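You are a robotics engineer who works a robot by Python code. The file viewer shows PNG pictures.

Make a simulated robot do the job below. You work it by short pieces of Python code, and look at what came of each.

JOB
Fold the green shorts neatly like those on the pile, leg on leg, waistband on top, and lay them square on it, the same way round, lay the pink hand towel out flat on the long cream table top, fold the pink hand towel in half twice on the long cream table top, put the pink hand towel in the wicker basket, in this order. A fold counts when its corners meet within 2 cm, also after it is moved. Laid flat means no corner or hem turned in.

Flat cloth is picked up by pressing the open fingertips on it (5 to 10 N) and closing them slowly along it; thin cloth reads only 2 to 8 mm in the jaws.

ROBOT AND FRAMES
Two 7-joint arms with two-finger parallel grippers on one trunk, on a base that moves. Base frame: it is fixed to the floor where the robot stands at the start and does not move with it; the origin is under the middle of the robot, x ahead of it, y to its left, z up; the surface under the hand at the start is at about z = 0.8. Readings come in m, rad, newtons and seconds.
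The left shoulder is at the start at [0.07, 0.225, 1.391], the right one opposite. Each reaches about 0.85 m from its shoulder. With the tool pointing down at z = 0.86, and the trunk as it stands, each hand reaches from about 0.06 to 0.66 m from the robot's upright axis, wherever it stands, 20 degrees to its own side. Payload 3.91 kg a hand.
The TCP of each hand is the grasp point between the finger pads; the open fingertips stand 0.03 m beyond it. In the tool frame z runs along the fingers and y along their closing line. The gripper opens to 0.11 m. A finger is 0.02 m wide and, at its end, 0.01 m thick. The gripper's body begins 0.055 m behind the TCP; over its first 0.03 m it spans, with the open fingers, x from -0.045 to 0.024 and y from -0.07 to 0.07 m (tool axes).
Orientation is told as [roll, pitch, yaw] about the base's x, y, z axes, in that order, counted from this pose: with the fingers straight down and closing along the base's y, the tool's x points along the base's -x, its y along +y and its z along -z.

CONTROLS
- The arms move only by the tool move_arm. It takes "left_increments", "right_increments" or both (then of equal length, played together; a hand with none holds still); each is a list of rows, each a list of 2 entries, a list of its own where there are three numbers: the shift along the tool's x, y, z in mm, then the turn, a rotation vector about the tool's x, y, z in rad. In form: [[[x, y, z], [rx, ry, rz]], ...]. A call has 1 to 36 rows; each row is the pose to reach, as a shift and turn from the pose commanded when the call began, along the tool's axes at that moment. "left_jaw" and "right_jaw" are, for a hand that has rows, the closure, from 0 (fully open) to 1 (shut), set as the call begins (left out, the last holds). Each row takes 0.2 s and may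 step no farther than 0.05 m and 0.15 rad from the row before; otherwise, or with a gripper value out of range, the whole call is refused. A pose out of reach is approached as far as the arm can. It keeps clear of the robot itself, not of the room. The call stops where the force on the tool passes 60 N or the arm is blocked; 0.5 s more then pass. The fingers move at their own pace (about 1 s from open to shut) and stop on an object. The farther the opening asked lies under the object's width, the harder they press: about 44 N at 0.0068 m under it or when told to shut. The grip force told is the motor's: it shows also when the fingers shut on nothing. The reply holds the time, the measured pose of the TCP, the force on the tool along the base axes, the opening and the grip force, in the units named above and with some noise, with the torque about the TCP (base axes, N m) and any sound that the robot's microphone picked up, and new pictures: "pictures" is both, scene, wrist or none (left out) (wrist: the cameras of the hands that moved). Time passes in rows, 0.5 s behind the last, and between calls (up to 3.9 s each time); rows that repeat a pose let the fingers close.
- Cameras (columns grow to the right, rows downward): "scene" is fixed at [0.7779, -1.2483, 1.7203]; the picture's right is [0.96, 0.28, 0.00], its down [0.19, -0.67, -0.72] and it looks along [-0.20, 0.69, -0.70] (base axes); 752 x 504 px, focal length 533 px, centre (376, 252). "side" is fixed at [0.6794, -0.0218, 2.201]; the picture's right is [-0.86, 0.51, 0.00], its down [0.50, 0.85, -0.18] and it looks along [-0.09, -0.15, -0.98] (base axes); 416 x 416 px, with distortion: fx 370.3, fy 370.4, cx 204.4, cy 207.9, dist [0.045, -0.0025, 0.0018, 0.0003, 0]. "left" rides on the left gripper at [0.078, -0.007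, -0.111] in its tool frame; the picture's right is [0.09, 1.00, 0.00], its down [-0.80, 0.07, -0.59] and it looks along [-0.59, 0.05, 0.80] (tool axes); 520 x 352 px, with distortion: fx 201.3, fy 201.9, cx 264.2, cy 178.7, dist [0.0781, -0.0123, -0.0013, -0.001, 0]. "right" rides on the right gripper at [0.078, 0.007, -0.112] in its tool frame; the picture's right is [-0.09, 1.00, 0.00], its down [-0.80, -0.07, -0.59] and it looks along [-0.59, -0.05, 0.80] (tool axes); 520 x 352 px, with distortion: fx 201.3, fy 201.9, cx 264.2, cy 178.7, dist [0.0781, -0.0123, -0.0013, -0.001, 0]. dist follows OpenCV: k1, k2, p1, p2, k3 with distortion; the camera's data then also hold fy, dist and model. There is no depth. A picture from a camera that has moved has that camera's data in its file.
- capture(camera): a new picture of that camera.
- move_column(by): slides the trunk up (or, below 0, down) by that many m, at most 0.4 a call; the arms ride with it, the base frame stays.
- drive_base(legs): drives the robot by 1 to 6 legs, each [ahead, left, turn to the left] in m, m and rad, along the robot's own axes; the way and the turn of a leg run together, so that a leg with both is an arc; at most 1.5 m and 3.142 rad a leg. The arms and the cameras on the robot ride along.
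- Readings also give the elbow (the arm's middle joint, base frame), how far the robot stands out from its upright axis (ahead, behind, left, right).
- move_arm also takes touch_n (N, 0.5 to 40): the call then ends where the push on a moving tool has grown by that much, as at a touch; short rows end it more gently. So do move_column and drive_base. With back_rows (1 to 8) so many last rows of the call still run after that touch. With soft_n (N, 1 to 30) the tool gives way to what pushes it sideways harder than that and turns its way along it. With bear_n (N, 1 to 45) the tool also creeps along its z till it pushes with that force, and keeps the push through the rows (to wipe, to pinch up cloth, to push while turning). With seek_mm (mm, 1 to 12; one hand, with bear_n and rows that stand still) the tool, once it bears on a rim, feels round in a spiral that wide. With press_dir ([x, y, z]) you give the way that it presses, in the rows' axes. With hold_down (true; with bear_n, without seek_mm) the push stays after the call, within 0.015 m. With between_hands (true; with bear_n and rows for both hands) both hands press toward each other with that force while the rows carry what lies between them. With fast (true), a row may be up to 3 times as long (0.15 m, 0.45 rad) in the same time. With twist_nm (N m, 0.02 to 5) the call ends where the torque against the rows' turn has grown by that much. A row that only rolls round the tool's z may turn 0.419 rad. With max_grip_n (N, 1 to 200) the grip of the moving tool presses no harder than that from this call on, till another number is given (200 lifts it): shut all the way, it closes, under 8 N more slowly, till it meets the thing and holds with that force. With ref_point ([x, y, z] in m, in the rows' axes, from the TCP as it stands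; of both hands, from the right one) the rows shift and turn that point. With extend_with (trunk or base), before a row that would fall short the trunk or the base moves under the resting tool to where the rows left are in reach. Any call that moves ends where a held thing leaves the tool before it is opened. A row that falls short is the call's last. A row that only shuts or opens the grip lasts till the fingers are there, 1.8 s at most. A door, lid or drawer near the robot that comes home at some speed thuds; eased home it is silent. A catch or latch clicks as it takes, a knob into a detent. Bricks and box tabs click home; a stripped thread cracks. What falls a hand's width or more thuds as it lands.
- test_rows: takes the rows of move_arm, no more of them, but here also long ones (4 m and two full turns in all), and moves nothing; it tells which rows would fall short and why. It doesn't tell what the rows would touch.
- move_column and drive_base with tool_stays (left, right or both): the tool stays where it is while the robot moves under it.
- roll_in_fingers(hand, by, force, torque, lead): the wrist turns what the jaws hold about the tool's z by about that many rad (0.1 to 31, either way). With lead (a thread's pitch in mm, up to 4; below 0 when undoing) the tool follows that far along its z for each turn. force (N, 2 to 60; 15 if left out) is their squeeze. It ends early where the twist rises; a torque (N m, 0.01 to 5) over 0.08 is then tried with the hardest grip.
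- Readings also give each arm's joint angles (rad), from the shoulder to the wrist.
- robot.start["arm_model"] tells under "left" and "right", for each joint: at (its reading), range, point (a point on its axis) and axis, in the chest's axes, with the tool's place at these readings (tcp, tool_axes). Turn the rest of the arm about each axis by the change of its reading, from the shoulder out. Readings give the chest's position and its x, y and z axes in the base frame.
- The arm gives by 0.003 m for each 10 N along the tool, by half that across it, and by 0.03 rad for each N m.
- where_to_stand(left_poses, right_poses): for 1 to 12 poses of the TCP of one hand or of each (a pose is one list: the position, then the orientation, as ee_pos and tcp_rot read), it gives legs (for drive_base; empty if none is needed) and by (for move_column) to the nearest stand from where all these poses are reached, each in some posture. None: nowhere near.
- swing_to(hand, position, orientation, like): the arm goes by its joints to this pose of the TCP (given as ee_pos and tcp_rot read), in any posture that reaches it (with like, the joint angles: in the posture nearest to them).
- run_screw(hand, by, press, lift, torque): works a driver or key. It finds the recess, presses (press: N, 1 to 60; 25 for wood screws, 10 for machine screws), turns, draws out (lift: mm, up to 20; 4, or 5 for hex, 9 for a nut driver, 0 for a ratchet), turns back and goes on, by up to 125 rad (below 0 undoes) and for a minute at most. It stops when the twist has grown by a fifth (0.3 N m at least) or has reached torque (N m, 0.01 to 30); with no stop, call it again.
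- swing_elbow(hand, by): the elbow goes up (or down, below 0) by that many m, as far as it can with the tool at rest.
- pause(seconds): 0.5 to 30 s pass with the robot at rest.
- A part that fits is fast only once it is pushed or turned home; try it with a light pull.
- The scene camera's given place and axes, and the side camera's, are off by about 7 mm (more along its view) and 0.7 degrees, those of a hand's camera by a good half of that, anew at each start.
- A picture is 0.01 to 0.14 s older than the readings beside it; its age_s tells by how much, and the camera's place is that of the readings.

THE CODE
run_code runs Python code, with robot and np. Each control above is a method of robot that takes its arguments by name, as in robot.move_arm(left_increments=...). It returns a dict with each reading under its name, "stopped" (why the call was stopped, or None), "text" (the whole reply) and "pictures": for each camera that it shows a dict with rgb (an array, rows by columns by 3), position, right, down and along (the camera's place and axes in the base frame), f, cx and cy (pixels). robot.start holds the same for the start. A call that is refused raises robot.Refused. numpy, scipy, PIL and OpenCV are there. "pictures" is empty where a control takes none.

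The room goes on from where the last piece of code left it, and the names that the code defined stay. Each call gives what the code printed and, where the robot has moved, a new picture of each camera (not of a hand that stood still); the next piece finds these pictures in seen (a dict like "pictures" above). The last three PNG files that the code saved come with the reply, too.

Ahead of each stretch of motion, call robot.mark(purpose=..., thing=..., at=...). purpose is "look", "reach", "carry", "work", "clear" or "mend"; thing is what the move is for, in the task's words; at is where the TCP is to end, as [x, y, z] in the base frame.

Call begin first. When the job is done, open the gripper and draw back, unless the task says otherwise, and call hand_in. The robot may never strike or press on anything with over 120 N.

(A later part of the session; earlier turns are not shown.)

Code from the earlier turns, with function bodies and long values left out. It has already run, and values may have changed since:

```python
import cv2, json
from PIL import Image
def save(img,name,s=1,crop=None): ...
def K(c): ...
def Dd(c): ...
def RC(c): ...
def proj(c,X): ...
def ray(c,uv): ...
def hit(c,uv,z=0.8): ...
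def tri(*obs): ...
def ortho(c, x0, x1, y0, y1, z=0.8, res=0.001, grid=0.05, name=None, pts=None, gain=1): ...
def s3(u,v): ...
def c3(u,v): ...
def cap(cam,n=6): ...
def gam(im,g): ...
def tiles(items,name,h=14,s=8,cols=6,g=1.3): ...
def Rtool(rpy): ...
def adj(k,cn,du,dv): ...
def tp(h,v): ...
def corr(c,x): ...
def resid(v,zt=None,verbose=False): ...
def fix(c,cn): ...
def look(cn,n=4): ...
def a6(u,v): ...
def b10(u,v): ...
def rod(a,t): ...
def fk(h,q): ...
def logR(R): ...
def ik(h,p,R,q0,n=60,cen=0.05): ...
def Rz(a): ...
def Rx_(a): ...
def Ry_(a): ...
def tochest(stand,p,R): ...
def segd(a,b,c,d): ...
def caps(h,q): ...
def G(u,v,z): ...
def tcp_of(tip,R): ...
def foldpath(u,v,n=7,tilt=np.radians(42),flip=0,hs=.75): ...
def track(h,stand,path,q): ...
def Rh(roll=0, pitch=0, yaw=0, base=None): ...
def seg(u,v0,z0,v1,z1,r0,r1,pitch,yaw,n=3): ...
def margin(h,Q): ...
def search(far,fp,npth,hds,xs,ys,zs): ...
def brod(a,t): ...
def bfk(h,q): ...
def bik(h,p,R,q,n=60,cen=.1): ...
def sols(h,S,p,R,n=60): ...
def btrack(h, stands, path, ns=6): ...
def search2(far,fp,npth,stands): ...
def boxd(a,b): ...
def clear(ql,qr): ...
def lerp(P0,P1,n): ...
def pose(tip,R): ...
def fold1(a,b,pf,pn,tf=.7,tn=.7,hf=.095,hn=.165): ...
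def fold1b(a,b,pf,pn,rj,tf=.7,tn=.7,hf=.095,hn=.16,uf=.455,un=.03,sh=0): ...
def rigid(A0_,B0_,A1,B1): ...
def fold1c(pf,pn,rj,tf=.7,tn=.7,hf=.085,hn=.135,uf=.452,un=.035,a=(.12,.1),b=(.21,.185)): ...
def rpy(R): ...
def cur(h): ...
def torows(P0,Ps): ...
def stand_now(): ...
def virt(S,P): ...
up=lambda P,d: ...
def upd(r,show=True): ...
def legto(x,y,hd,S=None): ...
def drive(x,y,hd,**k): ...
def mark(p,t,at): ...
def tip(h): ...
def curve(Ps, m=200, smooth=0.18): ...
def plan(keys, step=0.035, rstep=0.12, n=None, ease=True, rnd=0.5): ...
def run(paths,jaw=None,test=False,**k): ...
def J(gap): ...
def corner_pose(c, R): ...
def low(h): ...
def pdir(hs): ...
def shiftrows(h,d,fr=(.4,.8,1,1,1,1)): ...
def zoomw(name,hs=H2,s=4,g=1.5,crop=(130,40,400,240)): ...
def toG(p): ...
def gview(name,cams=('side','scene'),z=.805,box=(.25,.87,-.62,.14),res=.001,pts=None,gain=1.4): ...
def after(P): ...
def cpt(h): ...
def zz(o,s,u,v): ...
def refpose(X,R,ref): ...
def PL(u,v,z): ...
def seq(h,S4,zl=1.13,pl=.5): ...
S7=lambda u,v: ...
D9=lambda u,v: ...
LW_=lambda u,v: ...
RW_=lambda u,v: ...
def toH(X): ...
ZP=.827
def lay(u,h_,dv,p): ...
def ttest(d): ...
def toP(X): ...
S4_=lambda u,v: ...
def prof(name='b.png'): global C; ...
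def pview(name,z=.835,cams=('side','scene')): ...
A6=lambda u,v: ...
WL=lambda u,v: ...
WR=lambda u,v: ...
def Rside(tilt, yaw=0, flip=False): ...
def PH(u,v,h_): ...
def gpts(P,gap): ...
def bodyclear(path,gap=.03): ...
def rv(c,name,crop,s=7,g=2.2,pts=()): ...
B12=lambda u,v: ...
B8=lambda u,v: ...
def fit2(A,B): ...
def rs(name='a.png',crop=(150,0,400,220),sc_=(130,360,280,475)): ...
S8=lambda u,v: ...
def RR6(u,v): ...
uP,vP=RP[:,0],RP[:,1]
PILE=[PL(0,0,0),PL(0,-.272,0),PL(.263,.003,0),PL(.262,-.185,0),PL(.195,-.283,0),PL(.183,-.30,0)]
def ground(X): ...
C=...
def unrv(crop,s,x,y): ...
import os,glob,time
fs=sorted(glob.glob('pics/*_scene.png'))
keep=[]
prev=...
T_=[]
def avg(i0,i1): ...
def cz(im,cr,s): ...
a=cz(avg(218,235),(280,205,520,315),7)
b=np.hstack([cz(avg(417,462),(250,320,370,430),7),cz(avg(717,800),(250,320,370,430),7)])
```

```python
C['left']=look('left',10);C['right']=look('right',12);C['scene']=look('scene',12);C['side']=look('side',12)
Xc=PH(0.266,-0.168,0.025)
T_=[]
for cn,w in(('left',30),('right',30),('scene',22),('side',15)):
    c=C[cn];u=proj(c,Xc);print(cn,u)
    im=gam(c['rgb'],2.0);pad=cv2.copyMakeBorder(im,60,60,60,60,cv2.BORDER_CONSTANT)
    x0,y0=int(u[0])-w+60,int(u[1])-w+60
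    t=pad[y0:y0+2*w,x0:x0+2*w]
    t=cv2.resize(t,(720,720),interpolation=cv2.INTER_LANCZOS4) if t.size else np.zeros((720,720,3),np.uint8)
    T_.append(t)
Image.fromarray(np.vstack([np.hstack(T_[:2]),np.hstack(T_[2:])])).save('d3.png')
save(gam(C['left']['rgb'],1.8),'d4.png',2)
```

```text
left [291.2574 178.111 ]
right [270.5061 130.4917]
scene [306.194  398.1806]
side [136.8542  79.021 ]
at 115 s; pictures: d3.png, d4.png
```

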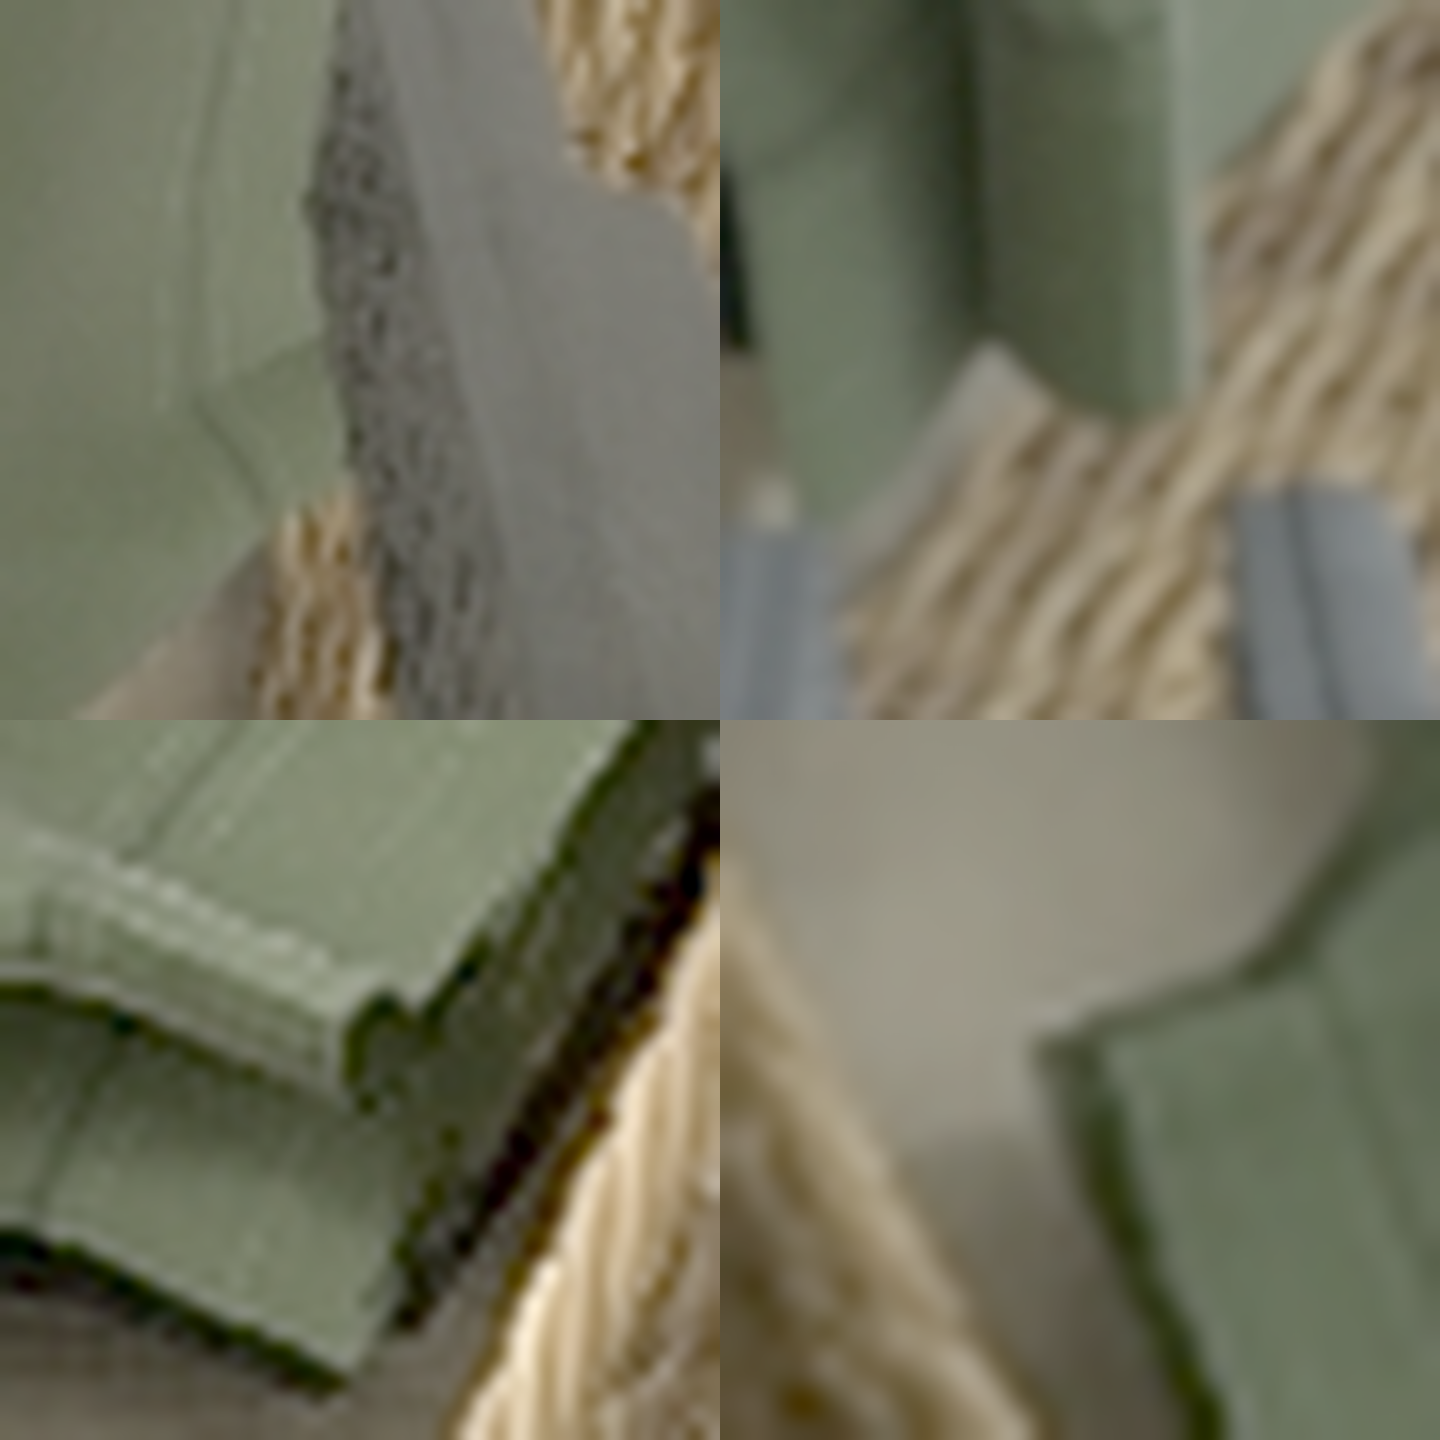

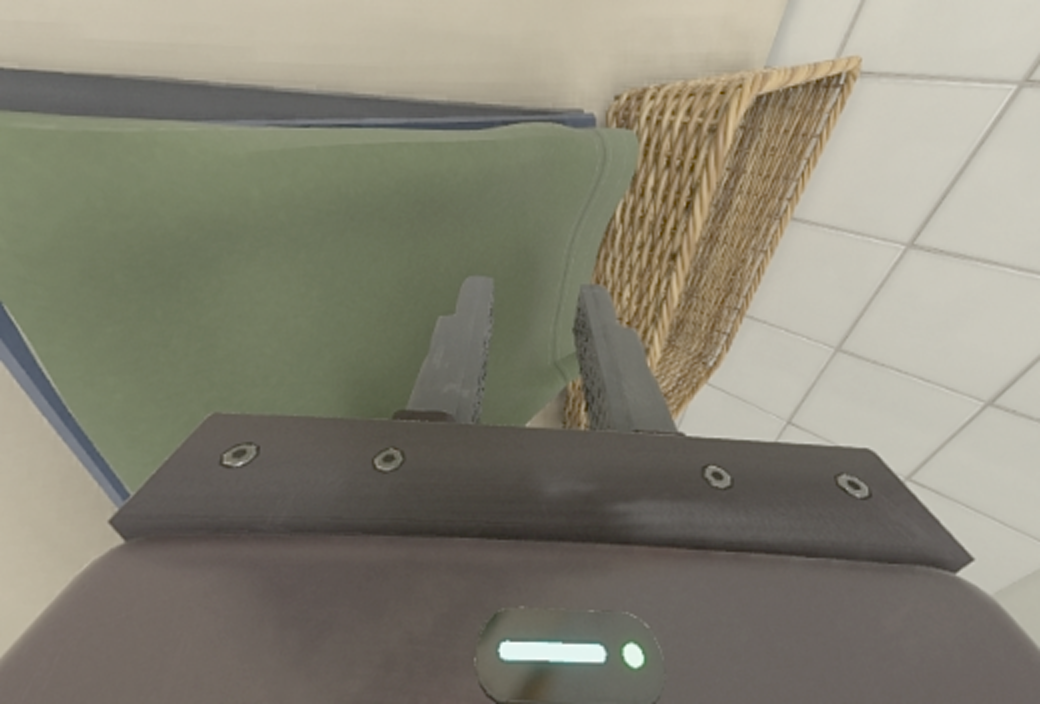

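```python
a=[cz(avg(159,198),(230,210,350,320),6),cz(avg(218,235),(230,210,350,320),6),cz(avg(270,306),(280,170,400,280),6)]
b=[cz(avg(306,318),(130,270,280,407),4.8),cz(avg(318,329),(200,320,350,457),4.8),cz(avg(373,384),(220,320,370,457),4.8)]
b=[cv2.resize(x,(720,660)) for x in b]
Image.fromarray(np.vstack([np.hstack(a),np.hstack(b)])).save('d5.png')
```

```text
at 115 s; pictures: none, as the robot has not moved
```

View /workdir/runs/start0/d5.png

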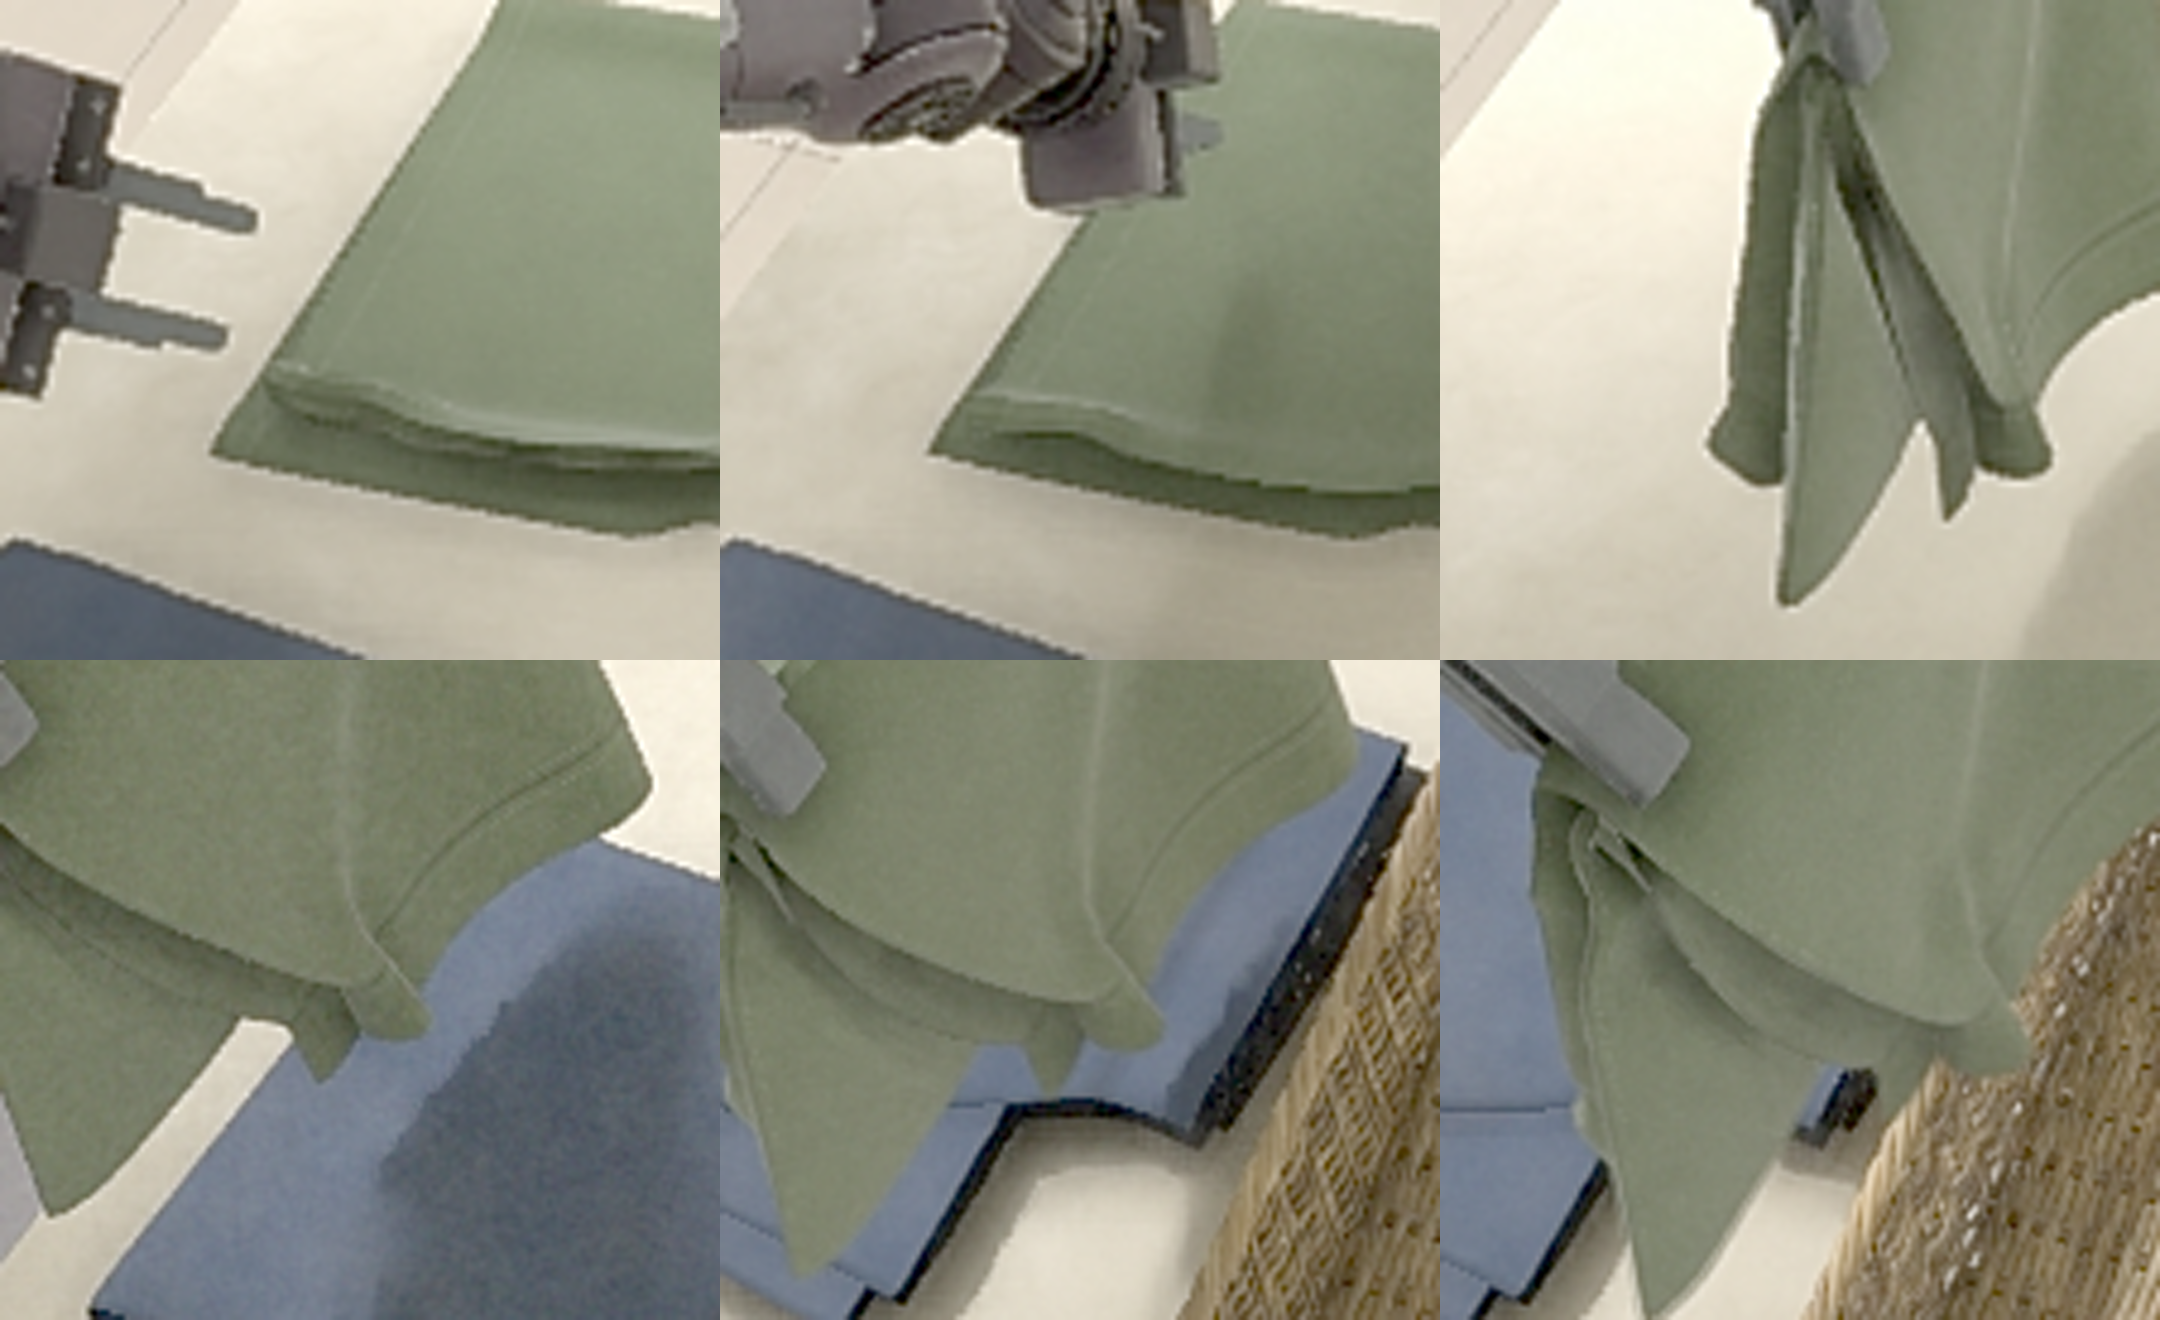

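```python
def groups(cam,i0=0,i1=9999):
    fs_=[f for f in sorted(glob.glob('pics/*_%s.png'%cam)) if i0<=int(os.path.basename(f)[:3])<i1]
    G_=[];prev=None
    for f in fs_:
        im=np.array(Image.open(f).convert('RGB'));g=cv2.GaussianBlur(im,(0,0),2).astype(float)
        if prev is None or (np.abs(g-prev).max(2)>25).mean()>0.004: G_.append([os.path.basename(f)[:3],[]]);prev=g
        G_[-1][1].append(im)
    return [(n,np.mean(L,0).astype(np.uint8)) for n,L in G_]
GR=groups('right',400)
print([n for n,_ in GR])
T_=[]
for n,im in GR[-9:]:
    t=cv2.resize(gam(im,2.1)[0:210,150:390],None,fx=2.8,fy=2.8,interpolation=cv2.INTER_CUBIC).copy();cv2.putText(t,n,(3,22),0,.8,(255,0,0),2);T_.append(t)
while len(T_)%3:T_.append(T_[0]*0)
Image.fromarray(np.vstack([np.hstack(T_[i:i+3]) for i in range(0,len(T_),3)])).save('d6.png')
```

```text
['401', '412', '423', '480', '500', '539', '553', '568', '609', '645', '657', '658', '690', '711', '715', '716', '750']
at 115 s; pictures: none, as the robot has not moved
```

View /workdir/runs/start0/d6.png

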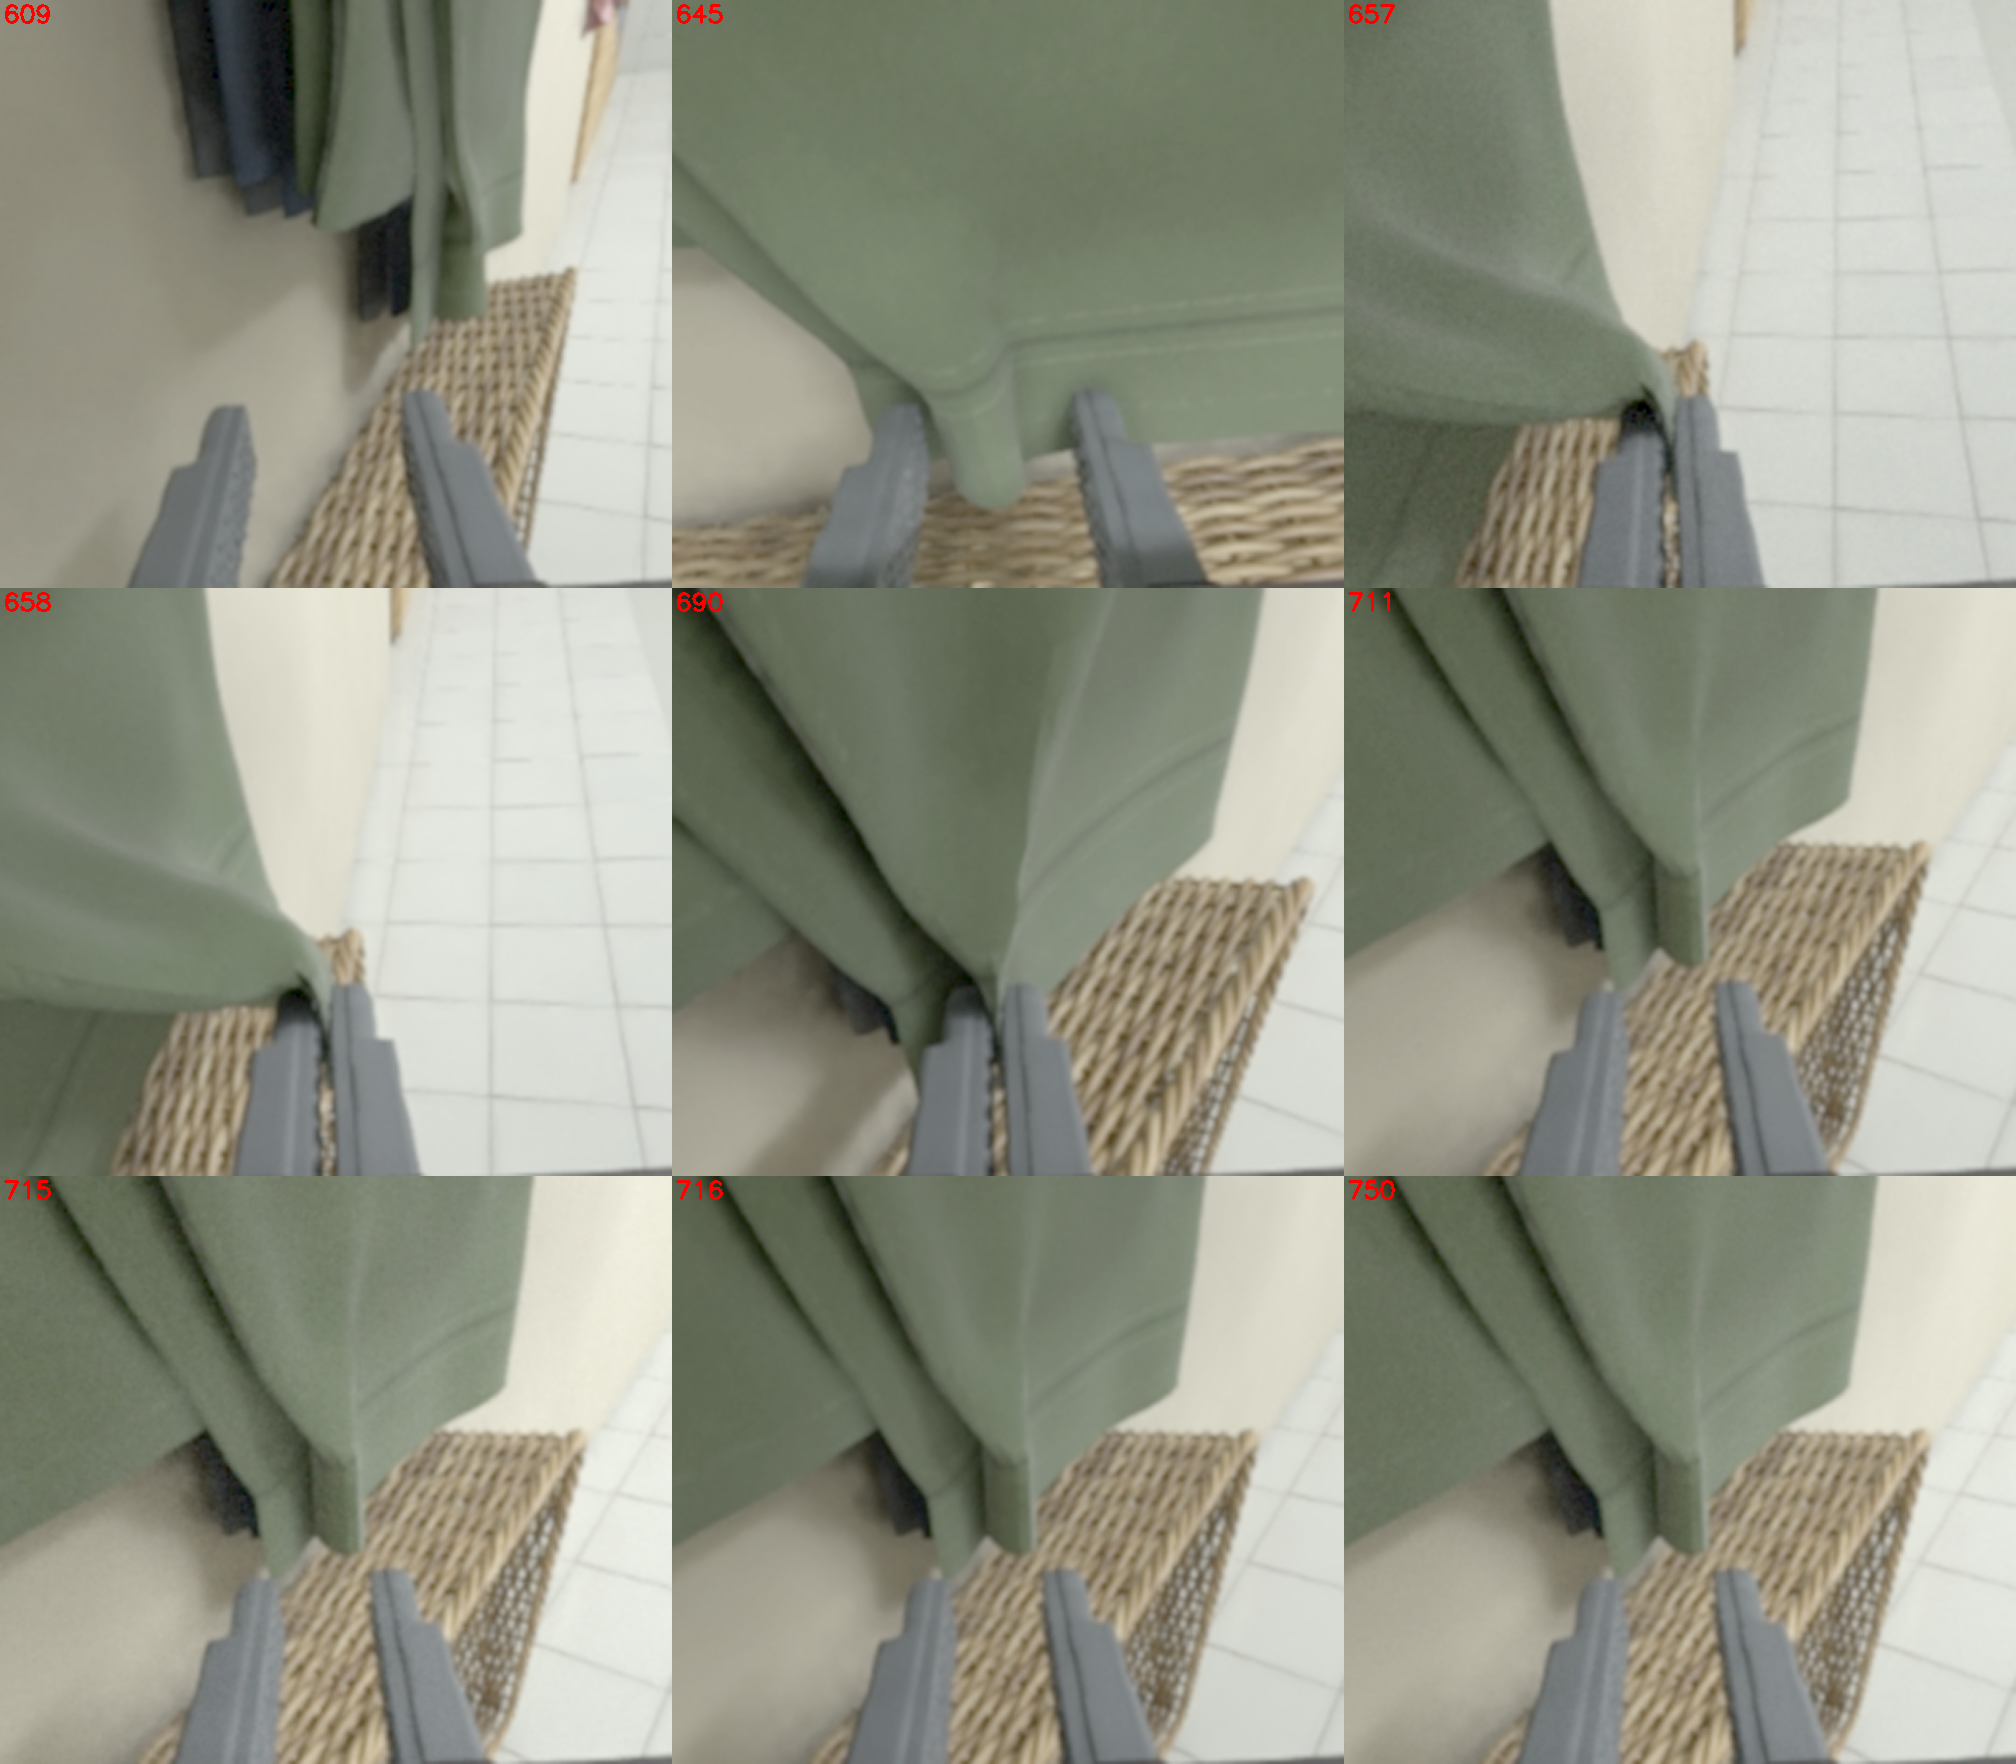

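```python
GA=groups('right',0,400)+GR[:8];GLf=groups('left',0,9999)
print([n for n,_ in GA],[n for n,_ in GLf])
def sheet(G_,name,cols=5,s=1.65,crop=(140,0,390,220)):
    T_=[]
    for n,im in G_:
        t=cv2.resize(gam(im,1.9)[crop[1]:crop[3],crop[0]:crop[2]],None,fx=s,fy=s,interpolation=cv2.INTER_CUBIC).copy();cv2.putText(t,n,(3,22),0,.8,(255,0,0),2);T_.append(t)
    while len(T_)%cols:T_.append(T_[0]*0)
    Image.fromarray(np.vstack([np.hstack(T_[i:i+cols]) for i in range(0,len(T_),cols)])).save(name)
sheet(GA[2:27],'e1.png');sheet(GLf[2:22],'e2.png')
C['side']=look('side',1)
```

```text
['000', '030', '033', '086', '092', '097', '115', '124', '136', '165', '204', '225', '232', '240', '253', '255', '276', '324', '325', '335', '379', '390', '401', '412', '423', '480', '500', '539', '553', '568'] ['000', '033', '047', '083', '092', '094', '115', '124', '133', '162', '201', '225', '229', '237', '250', '274', '322', '333', '377', '388', '399', '410', '421', '475', '512', '565', '633', '635', '653', '669', '684', '729']
at 115 s; pictures: none, as the robot has not moved
```

View /workdir/runs/start0/e1.png

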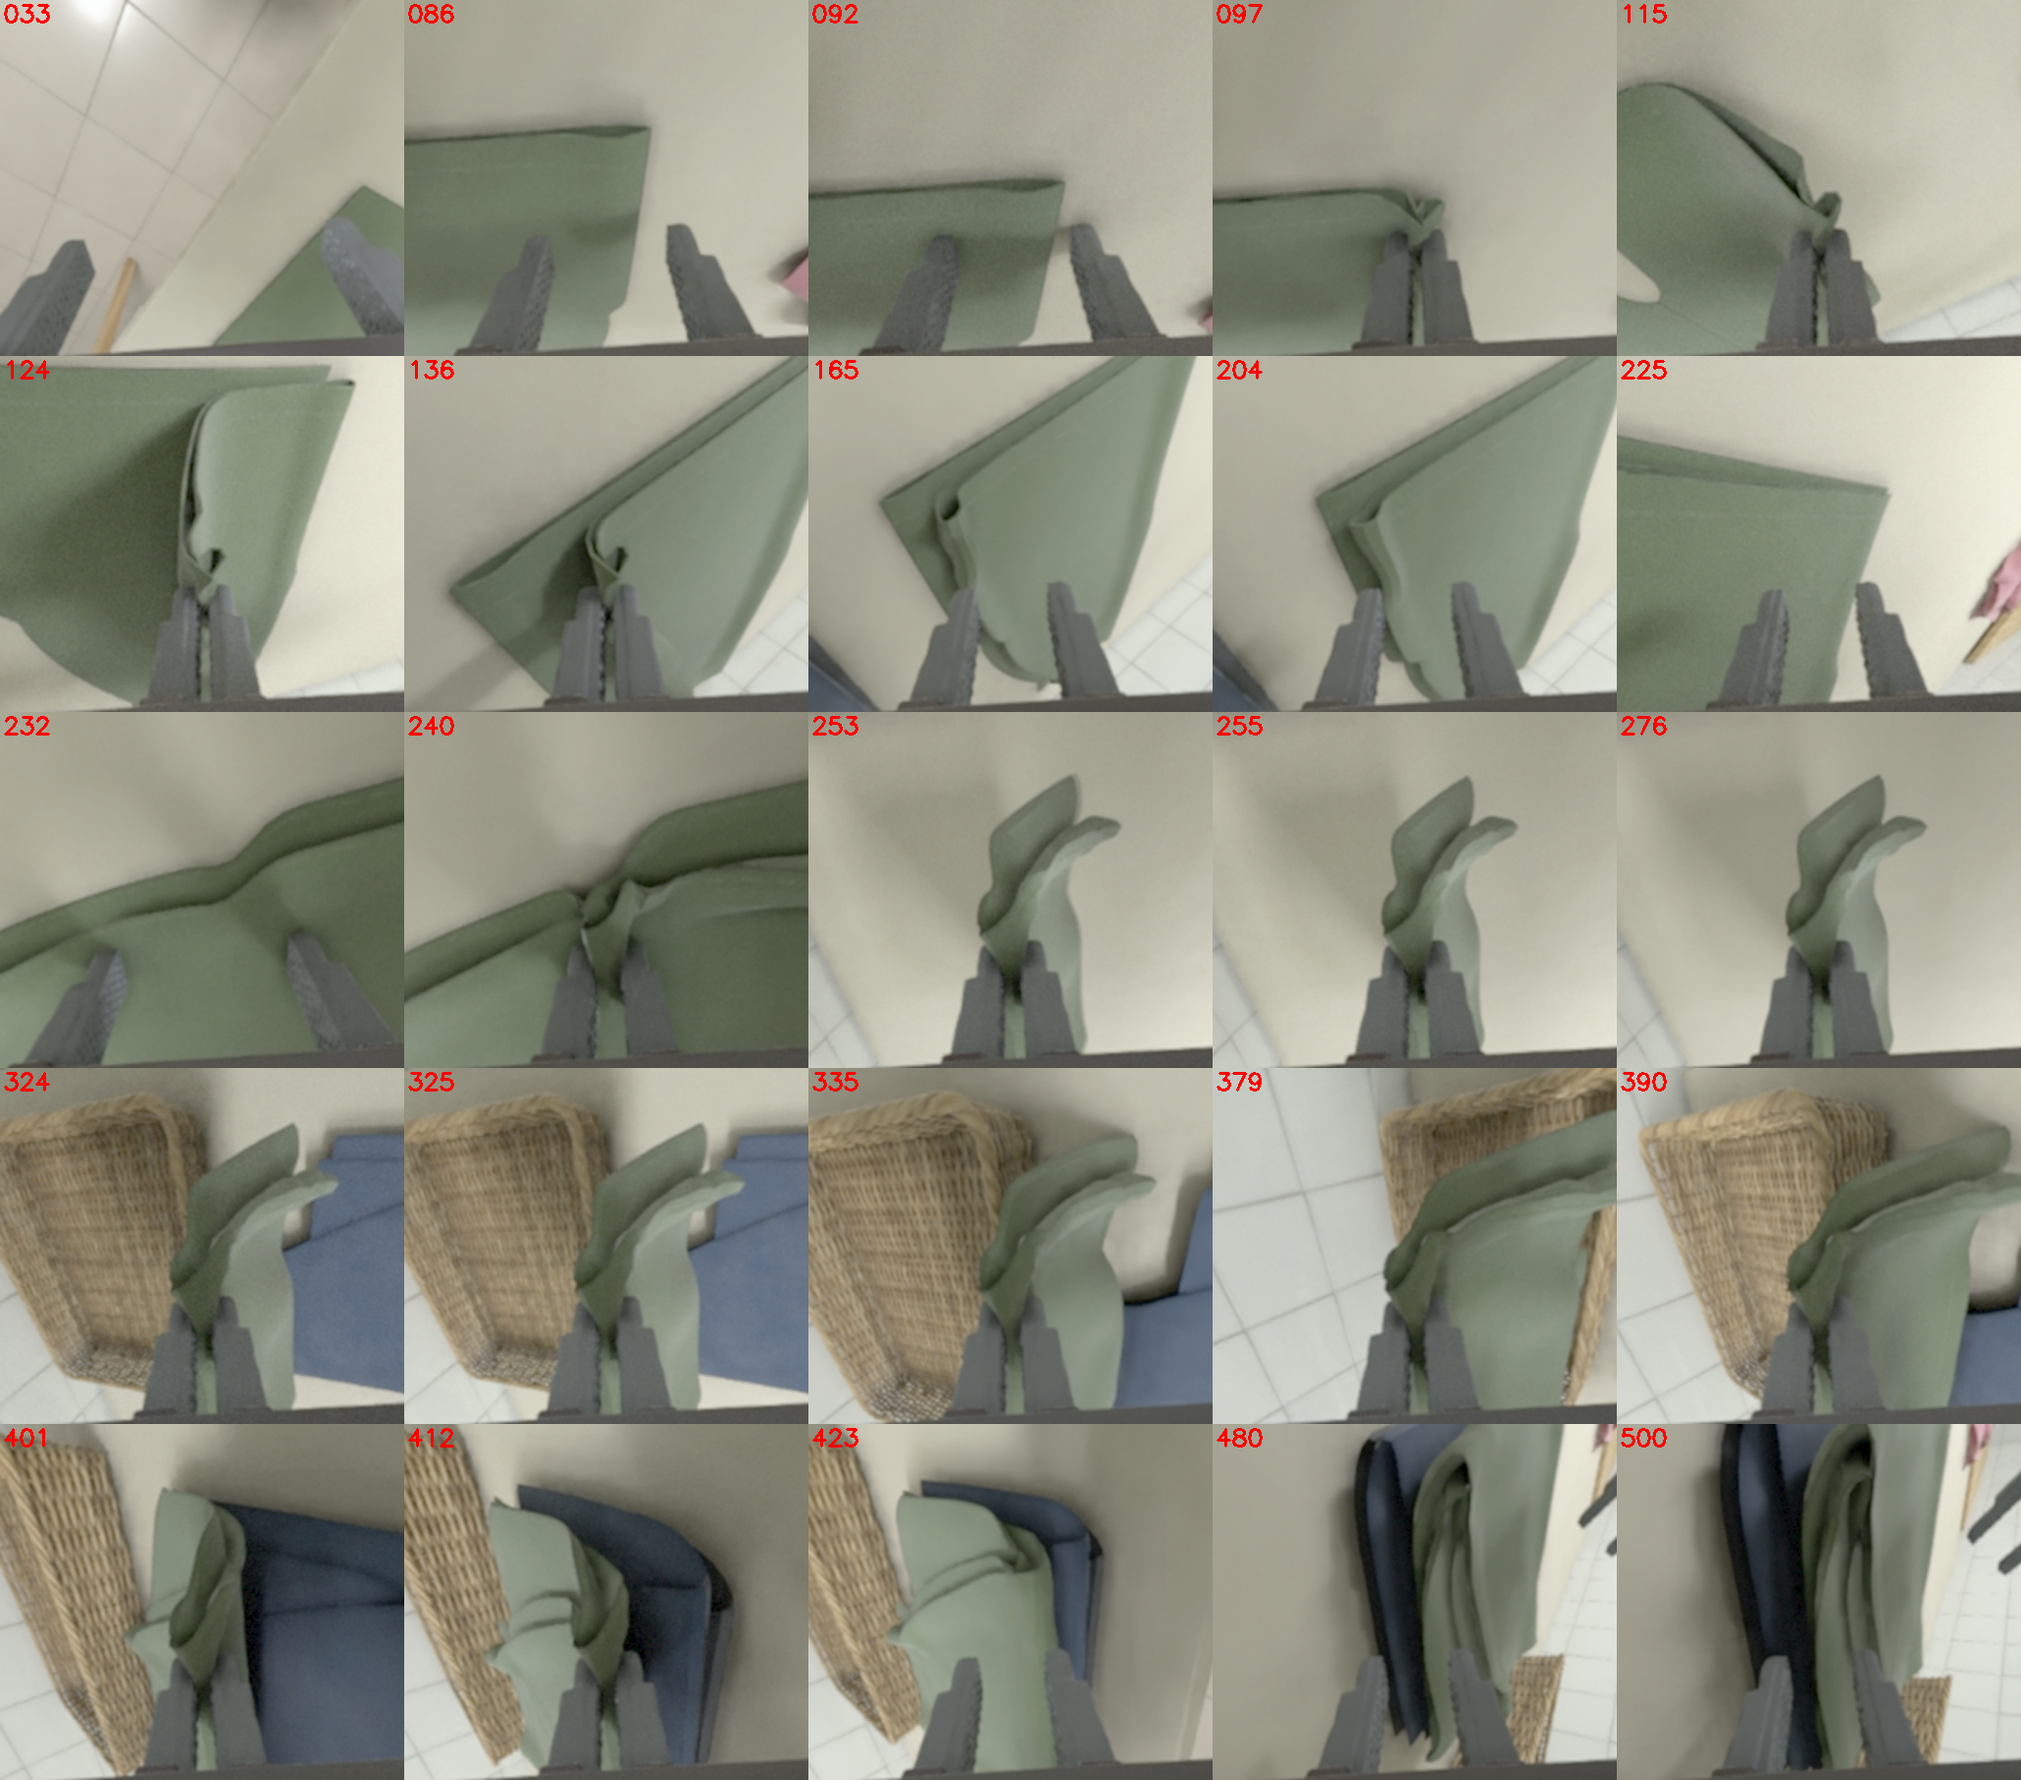

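View /workdir/runs/start0/e2.png

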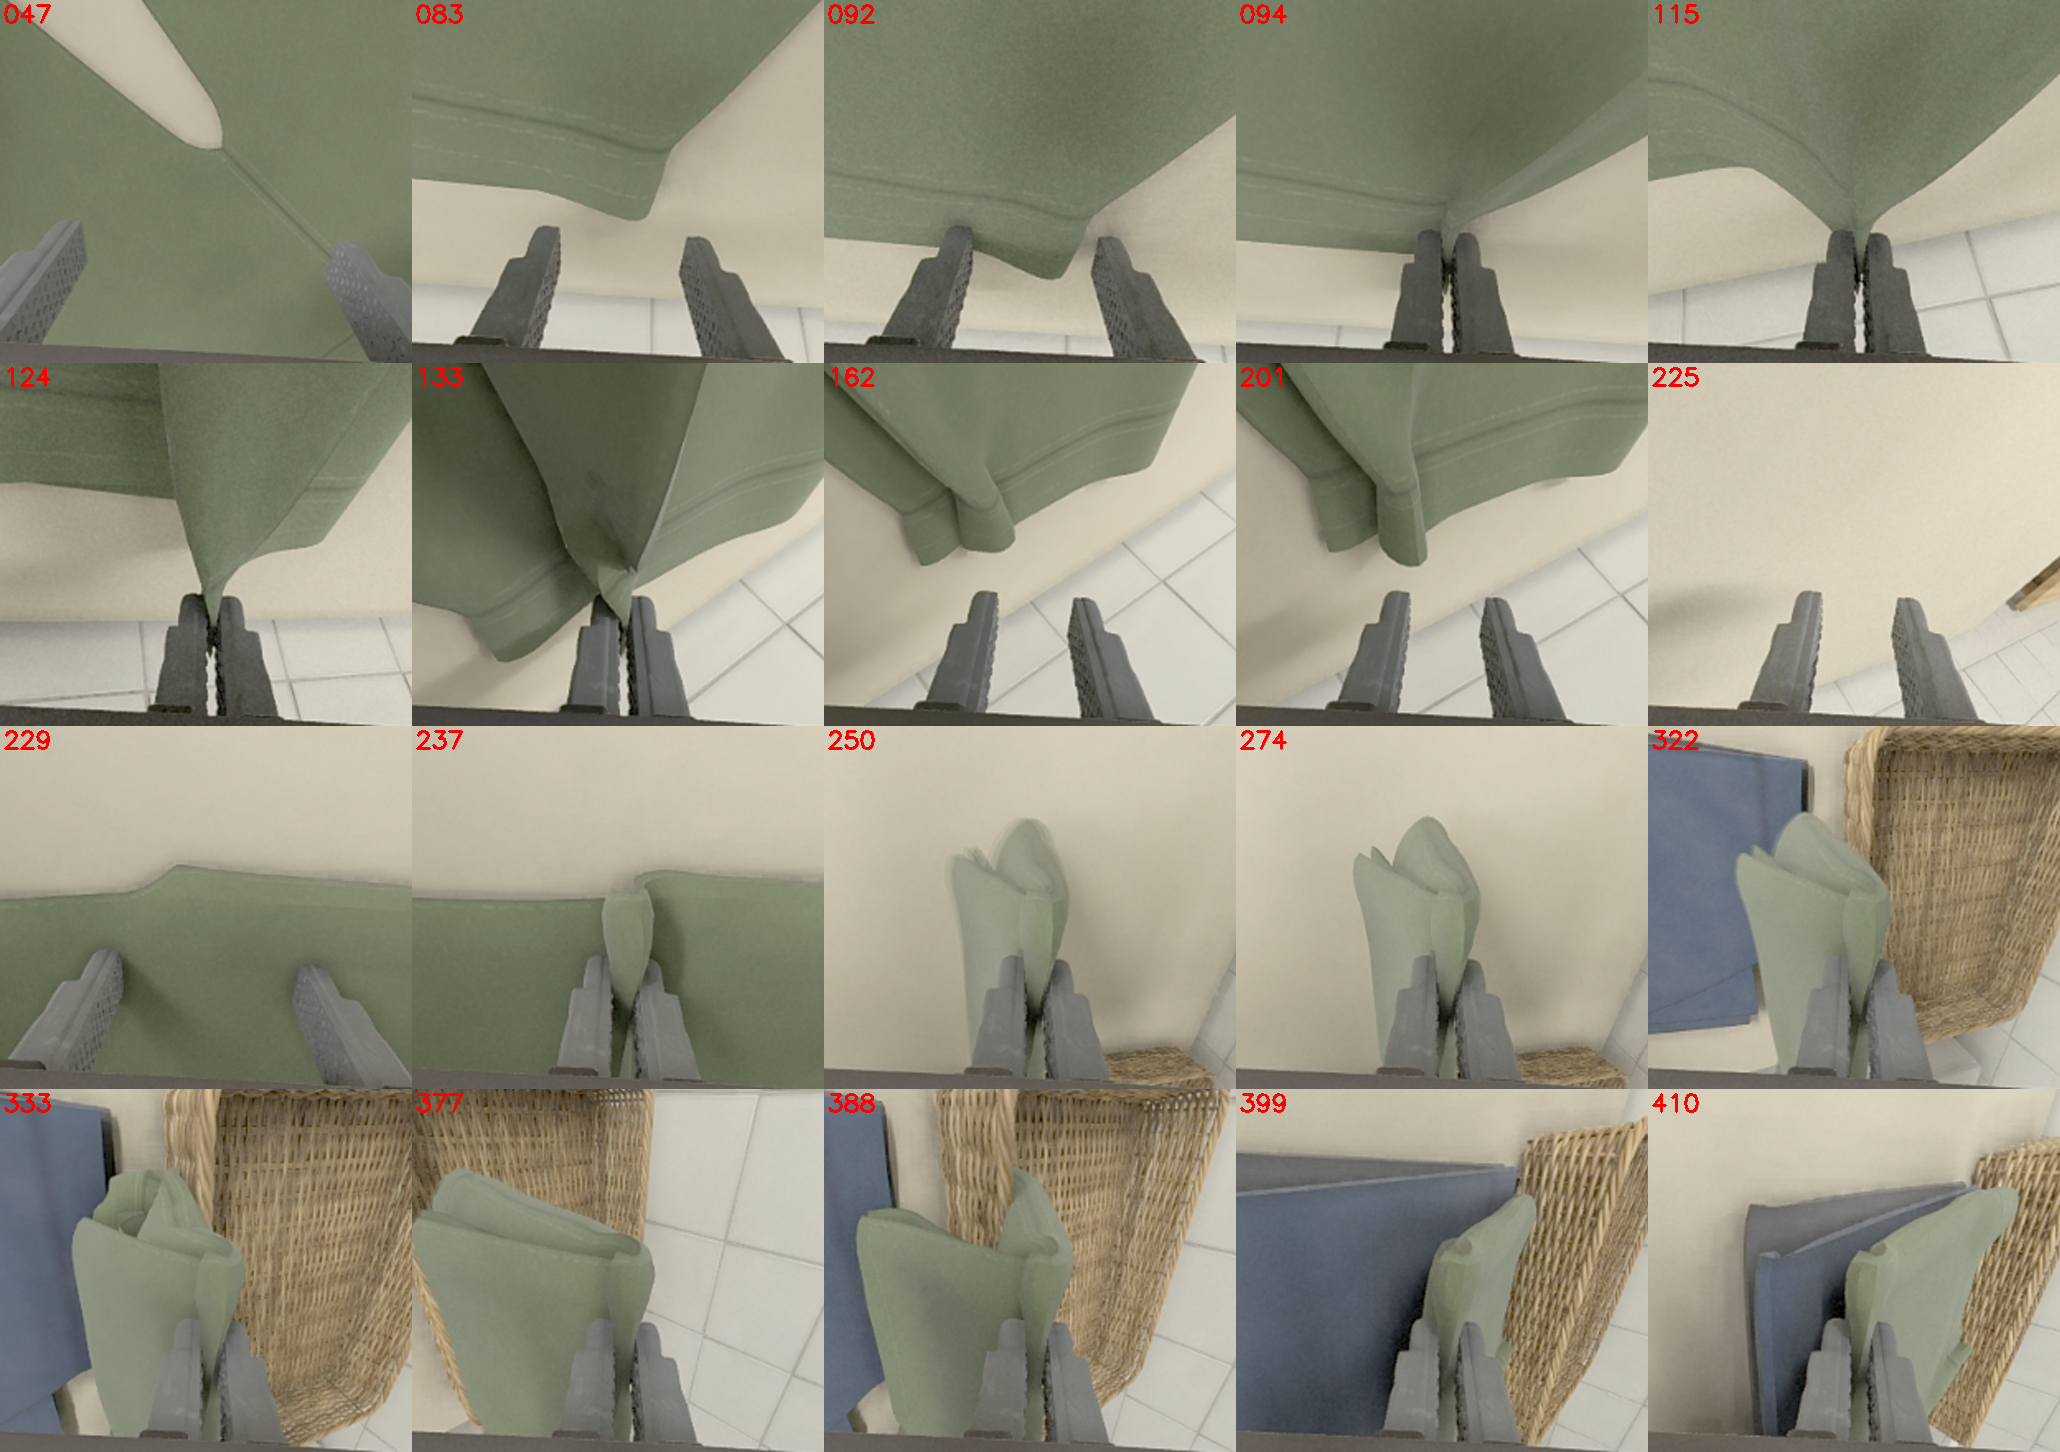

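```python
GS=groups('side',560,9999);print([n for n,_ in GS])
def portho(c,z,u0=-.04,u1=.32,v0=-.34,v1=.05,res=.0006,g=2.0,pts=()):
    us=np.arange(u1,u0,-res);vs=np.arange(v1,v0,-res);Uu,Vv=np.meshgrid(us,vs,indexing='ij')
    X=PH(0,0,z)+Uu[...,None]*uP+Vv[...,None]*vP
    uv=np.array(proj(c,X.reshape(-1,3))).reshape(len(us),len(vs),2).astype(np.float32)
    im=cv2.remap(gam(c['rgb'],g),uv[...,0],uv[...,1],cv2.INTER_LANCZOS4)
    im=cv2.addWeighted(im,2.0,cv2.GaussianBlur(im,(0,0),7),-1.0,0)
    for u in np.arange(0,.31,.05):
        for v in np.arange(0,-.31,-.05): cv2.drawMarker(im,(int((v1-v)/res),int((u1-u)/res)),(255,255,0),cv2.MARKER_CROSS,6,1)
    for p in pts:
        q=toP(np.r_[p[:2],ZP]);cv2.circle(im,(int((v1-q[1])/res),int((u1-q[0])/res)),4,(255,0,0),1)
    return im
T_=[]
for n,im in [GS[i] for i in (1,-2,-1)]:
    c=dict(C['side']);c['rgb']=im;t=portho(c,.02,pts=PILE);cv2.putText(t,n,(3,22),0,.8,(255,0,0),2);T_.append(t)
Image.fromarray(np.hstack(T_)).save('e3.png')
print([toP(np.r_[p[:2],ZP]).round(3) for p in PILE])
```

```text
['565', '627', '653', '669', '678']
[array([0., 0., 0.]), array([-0.   , -0.272,  0.   ]), array([0.263, 0.003, 0.   ]), array([ 0.262, -0.185,  0.   ]), array([ 0.195, -0.283,  0.   ]), array([ 0.183, -0.3  ,  0.   ])]
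at 115 s; pictures: e3.png
```

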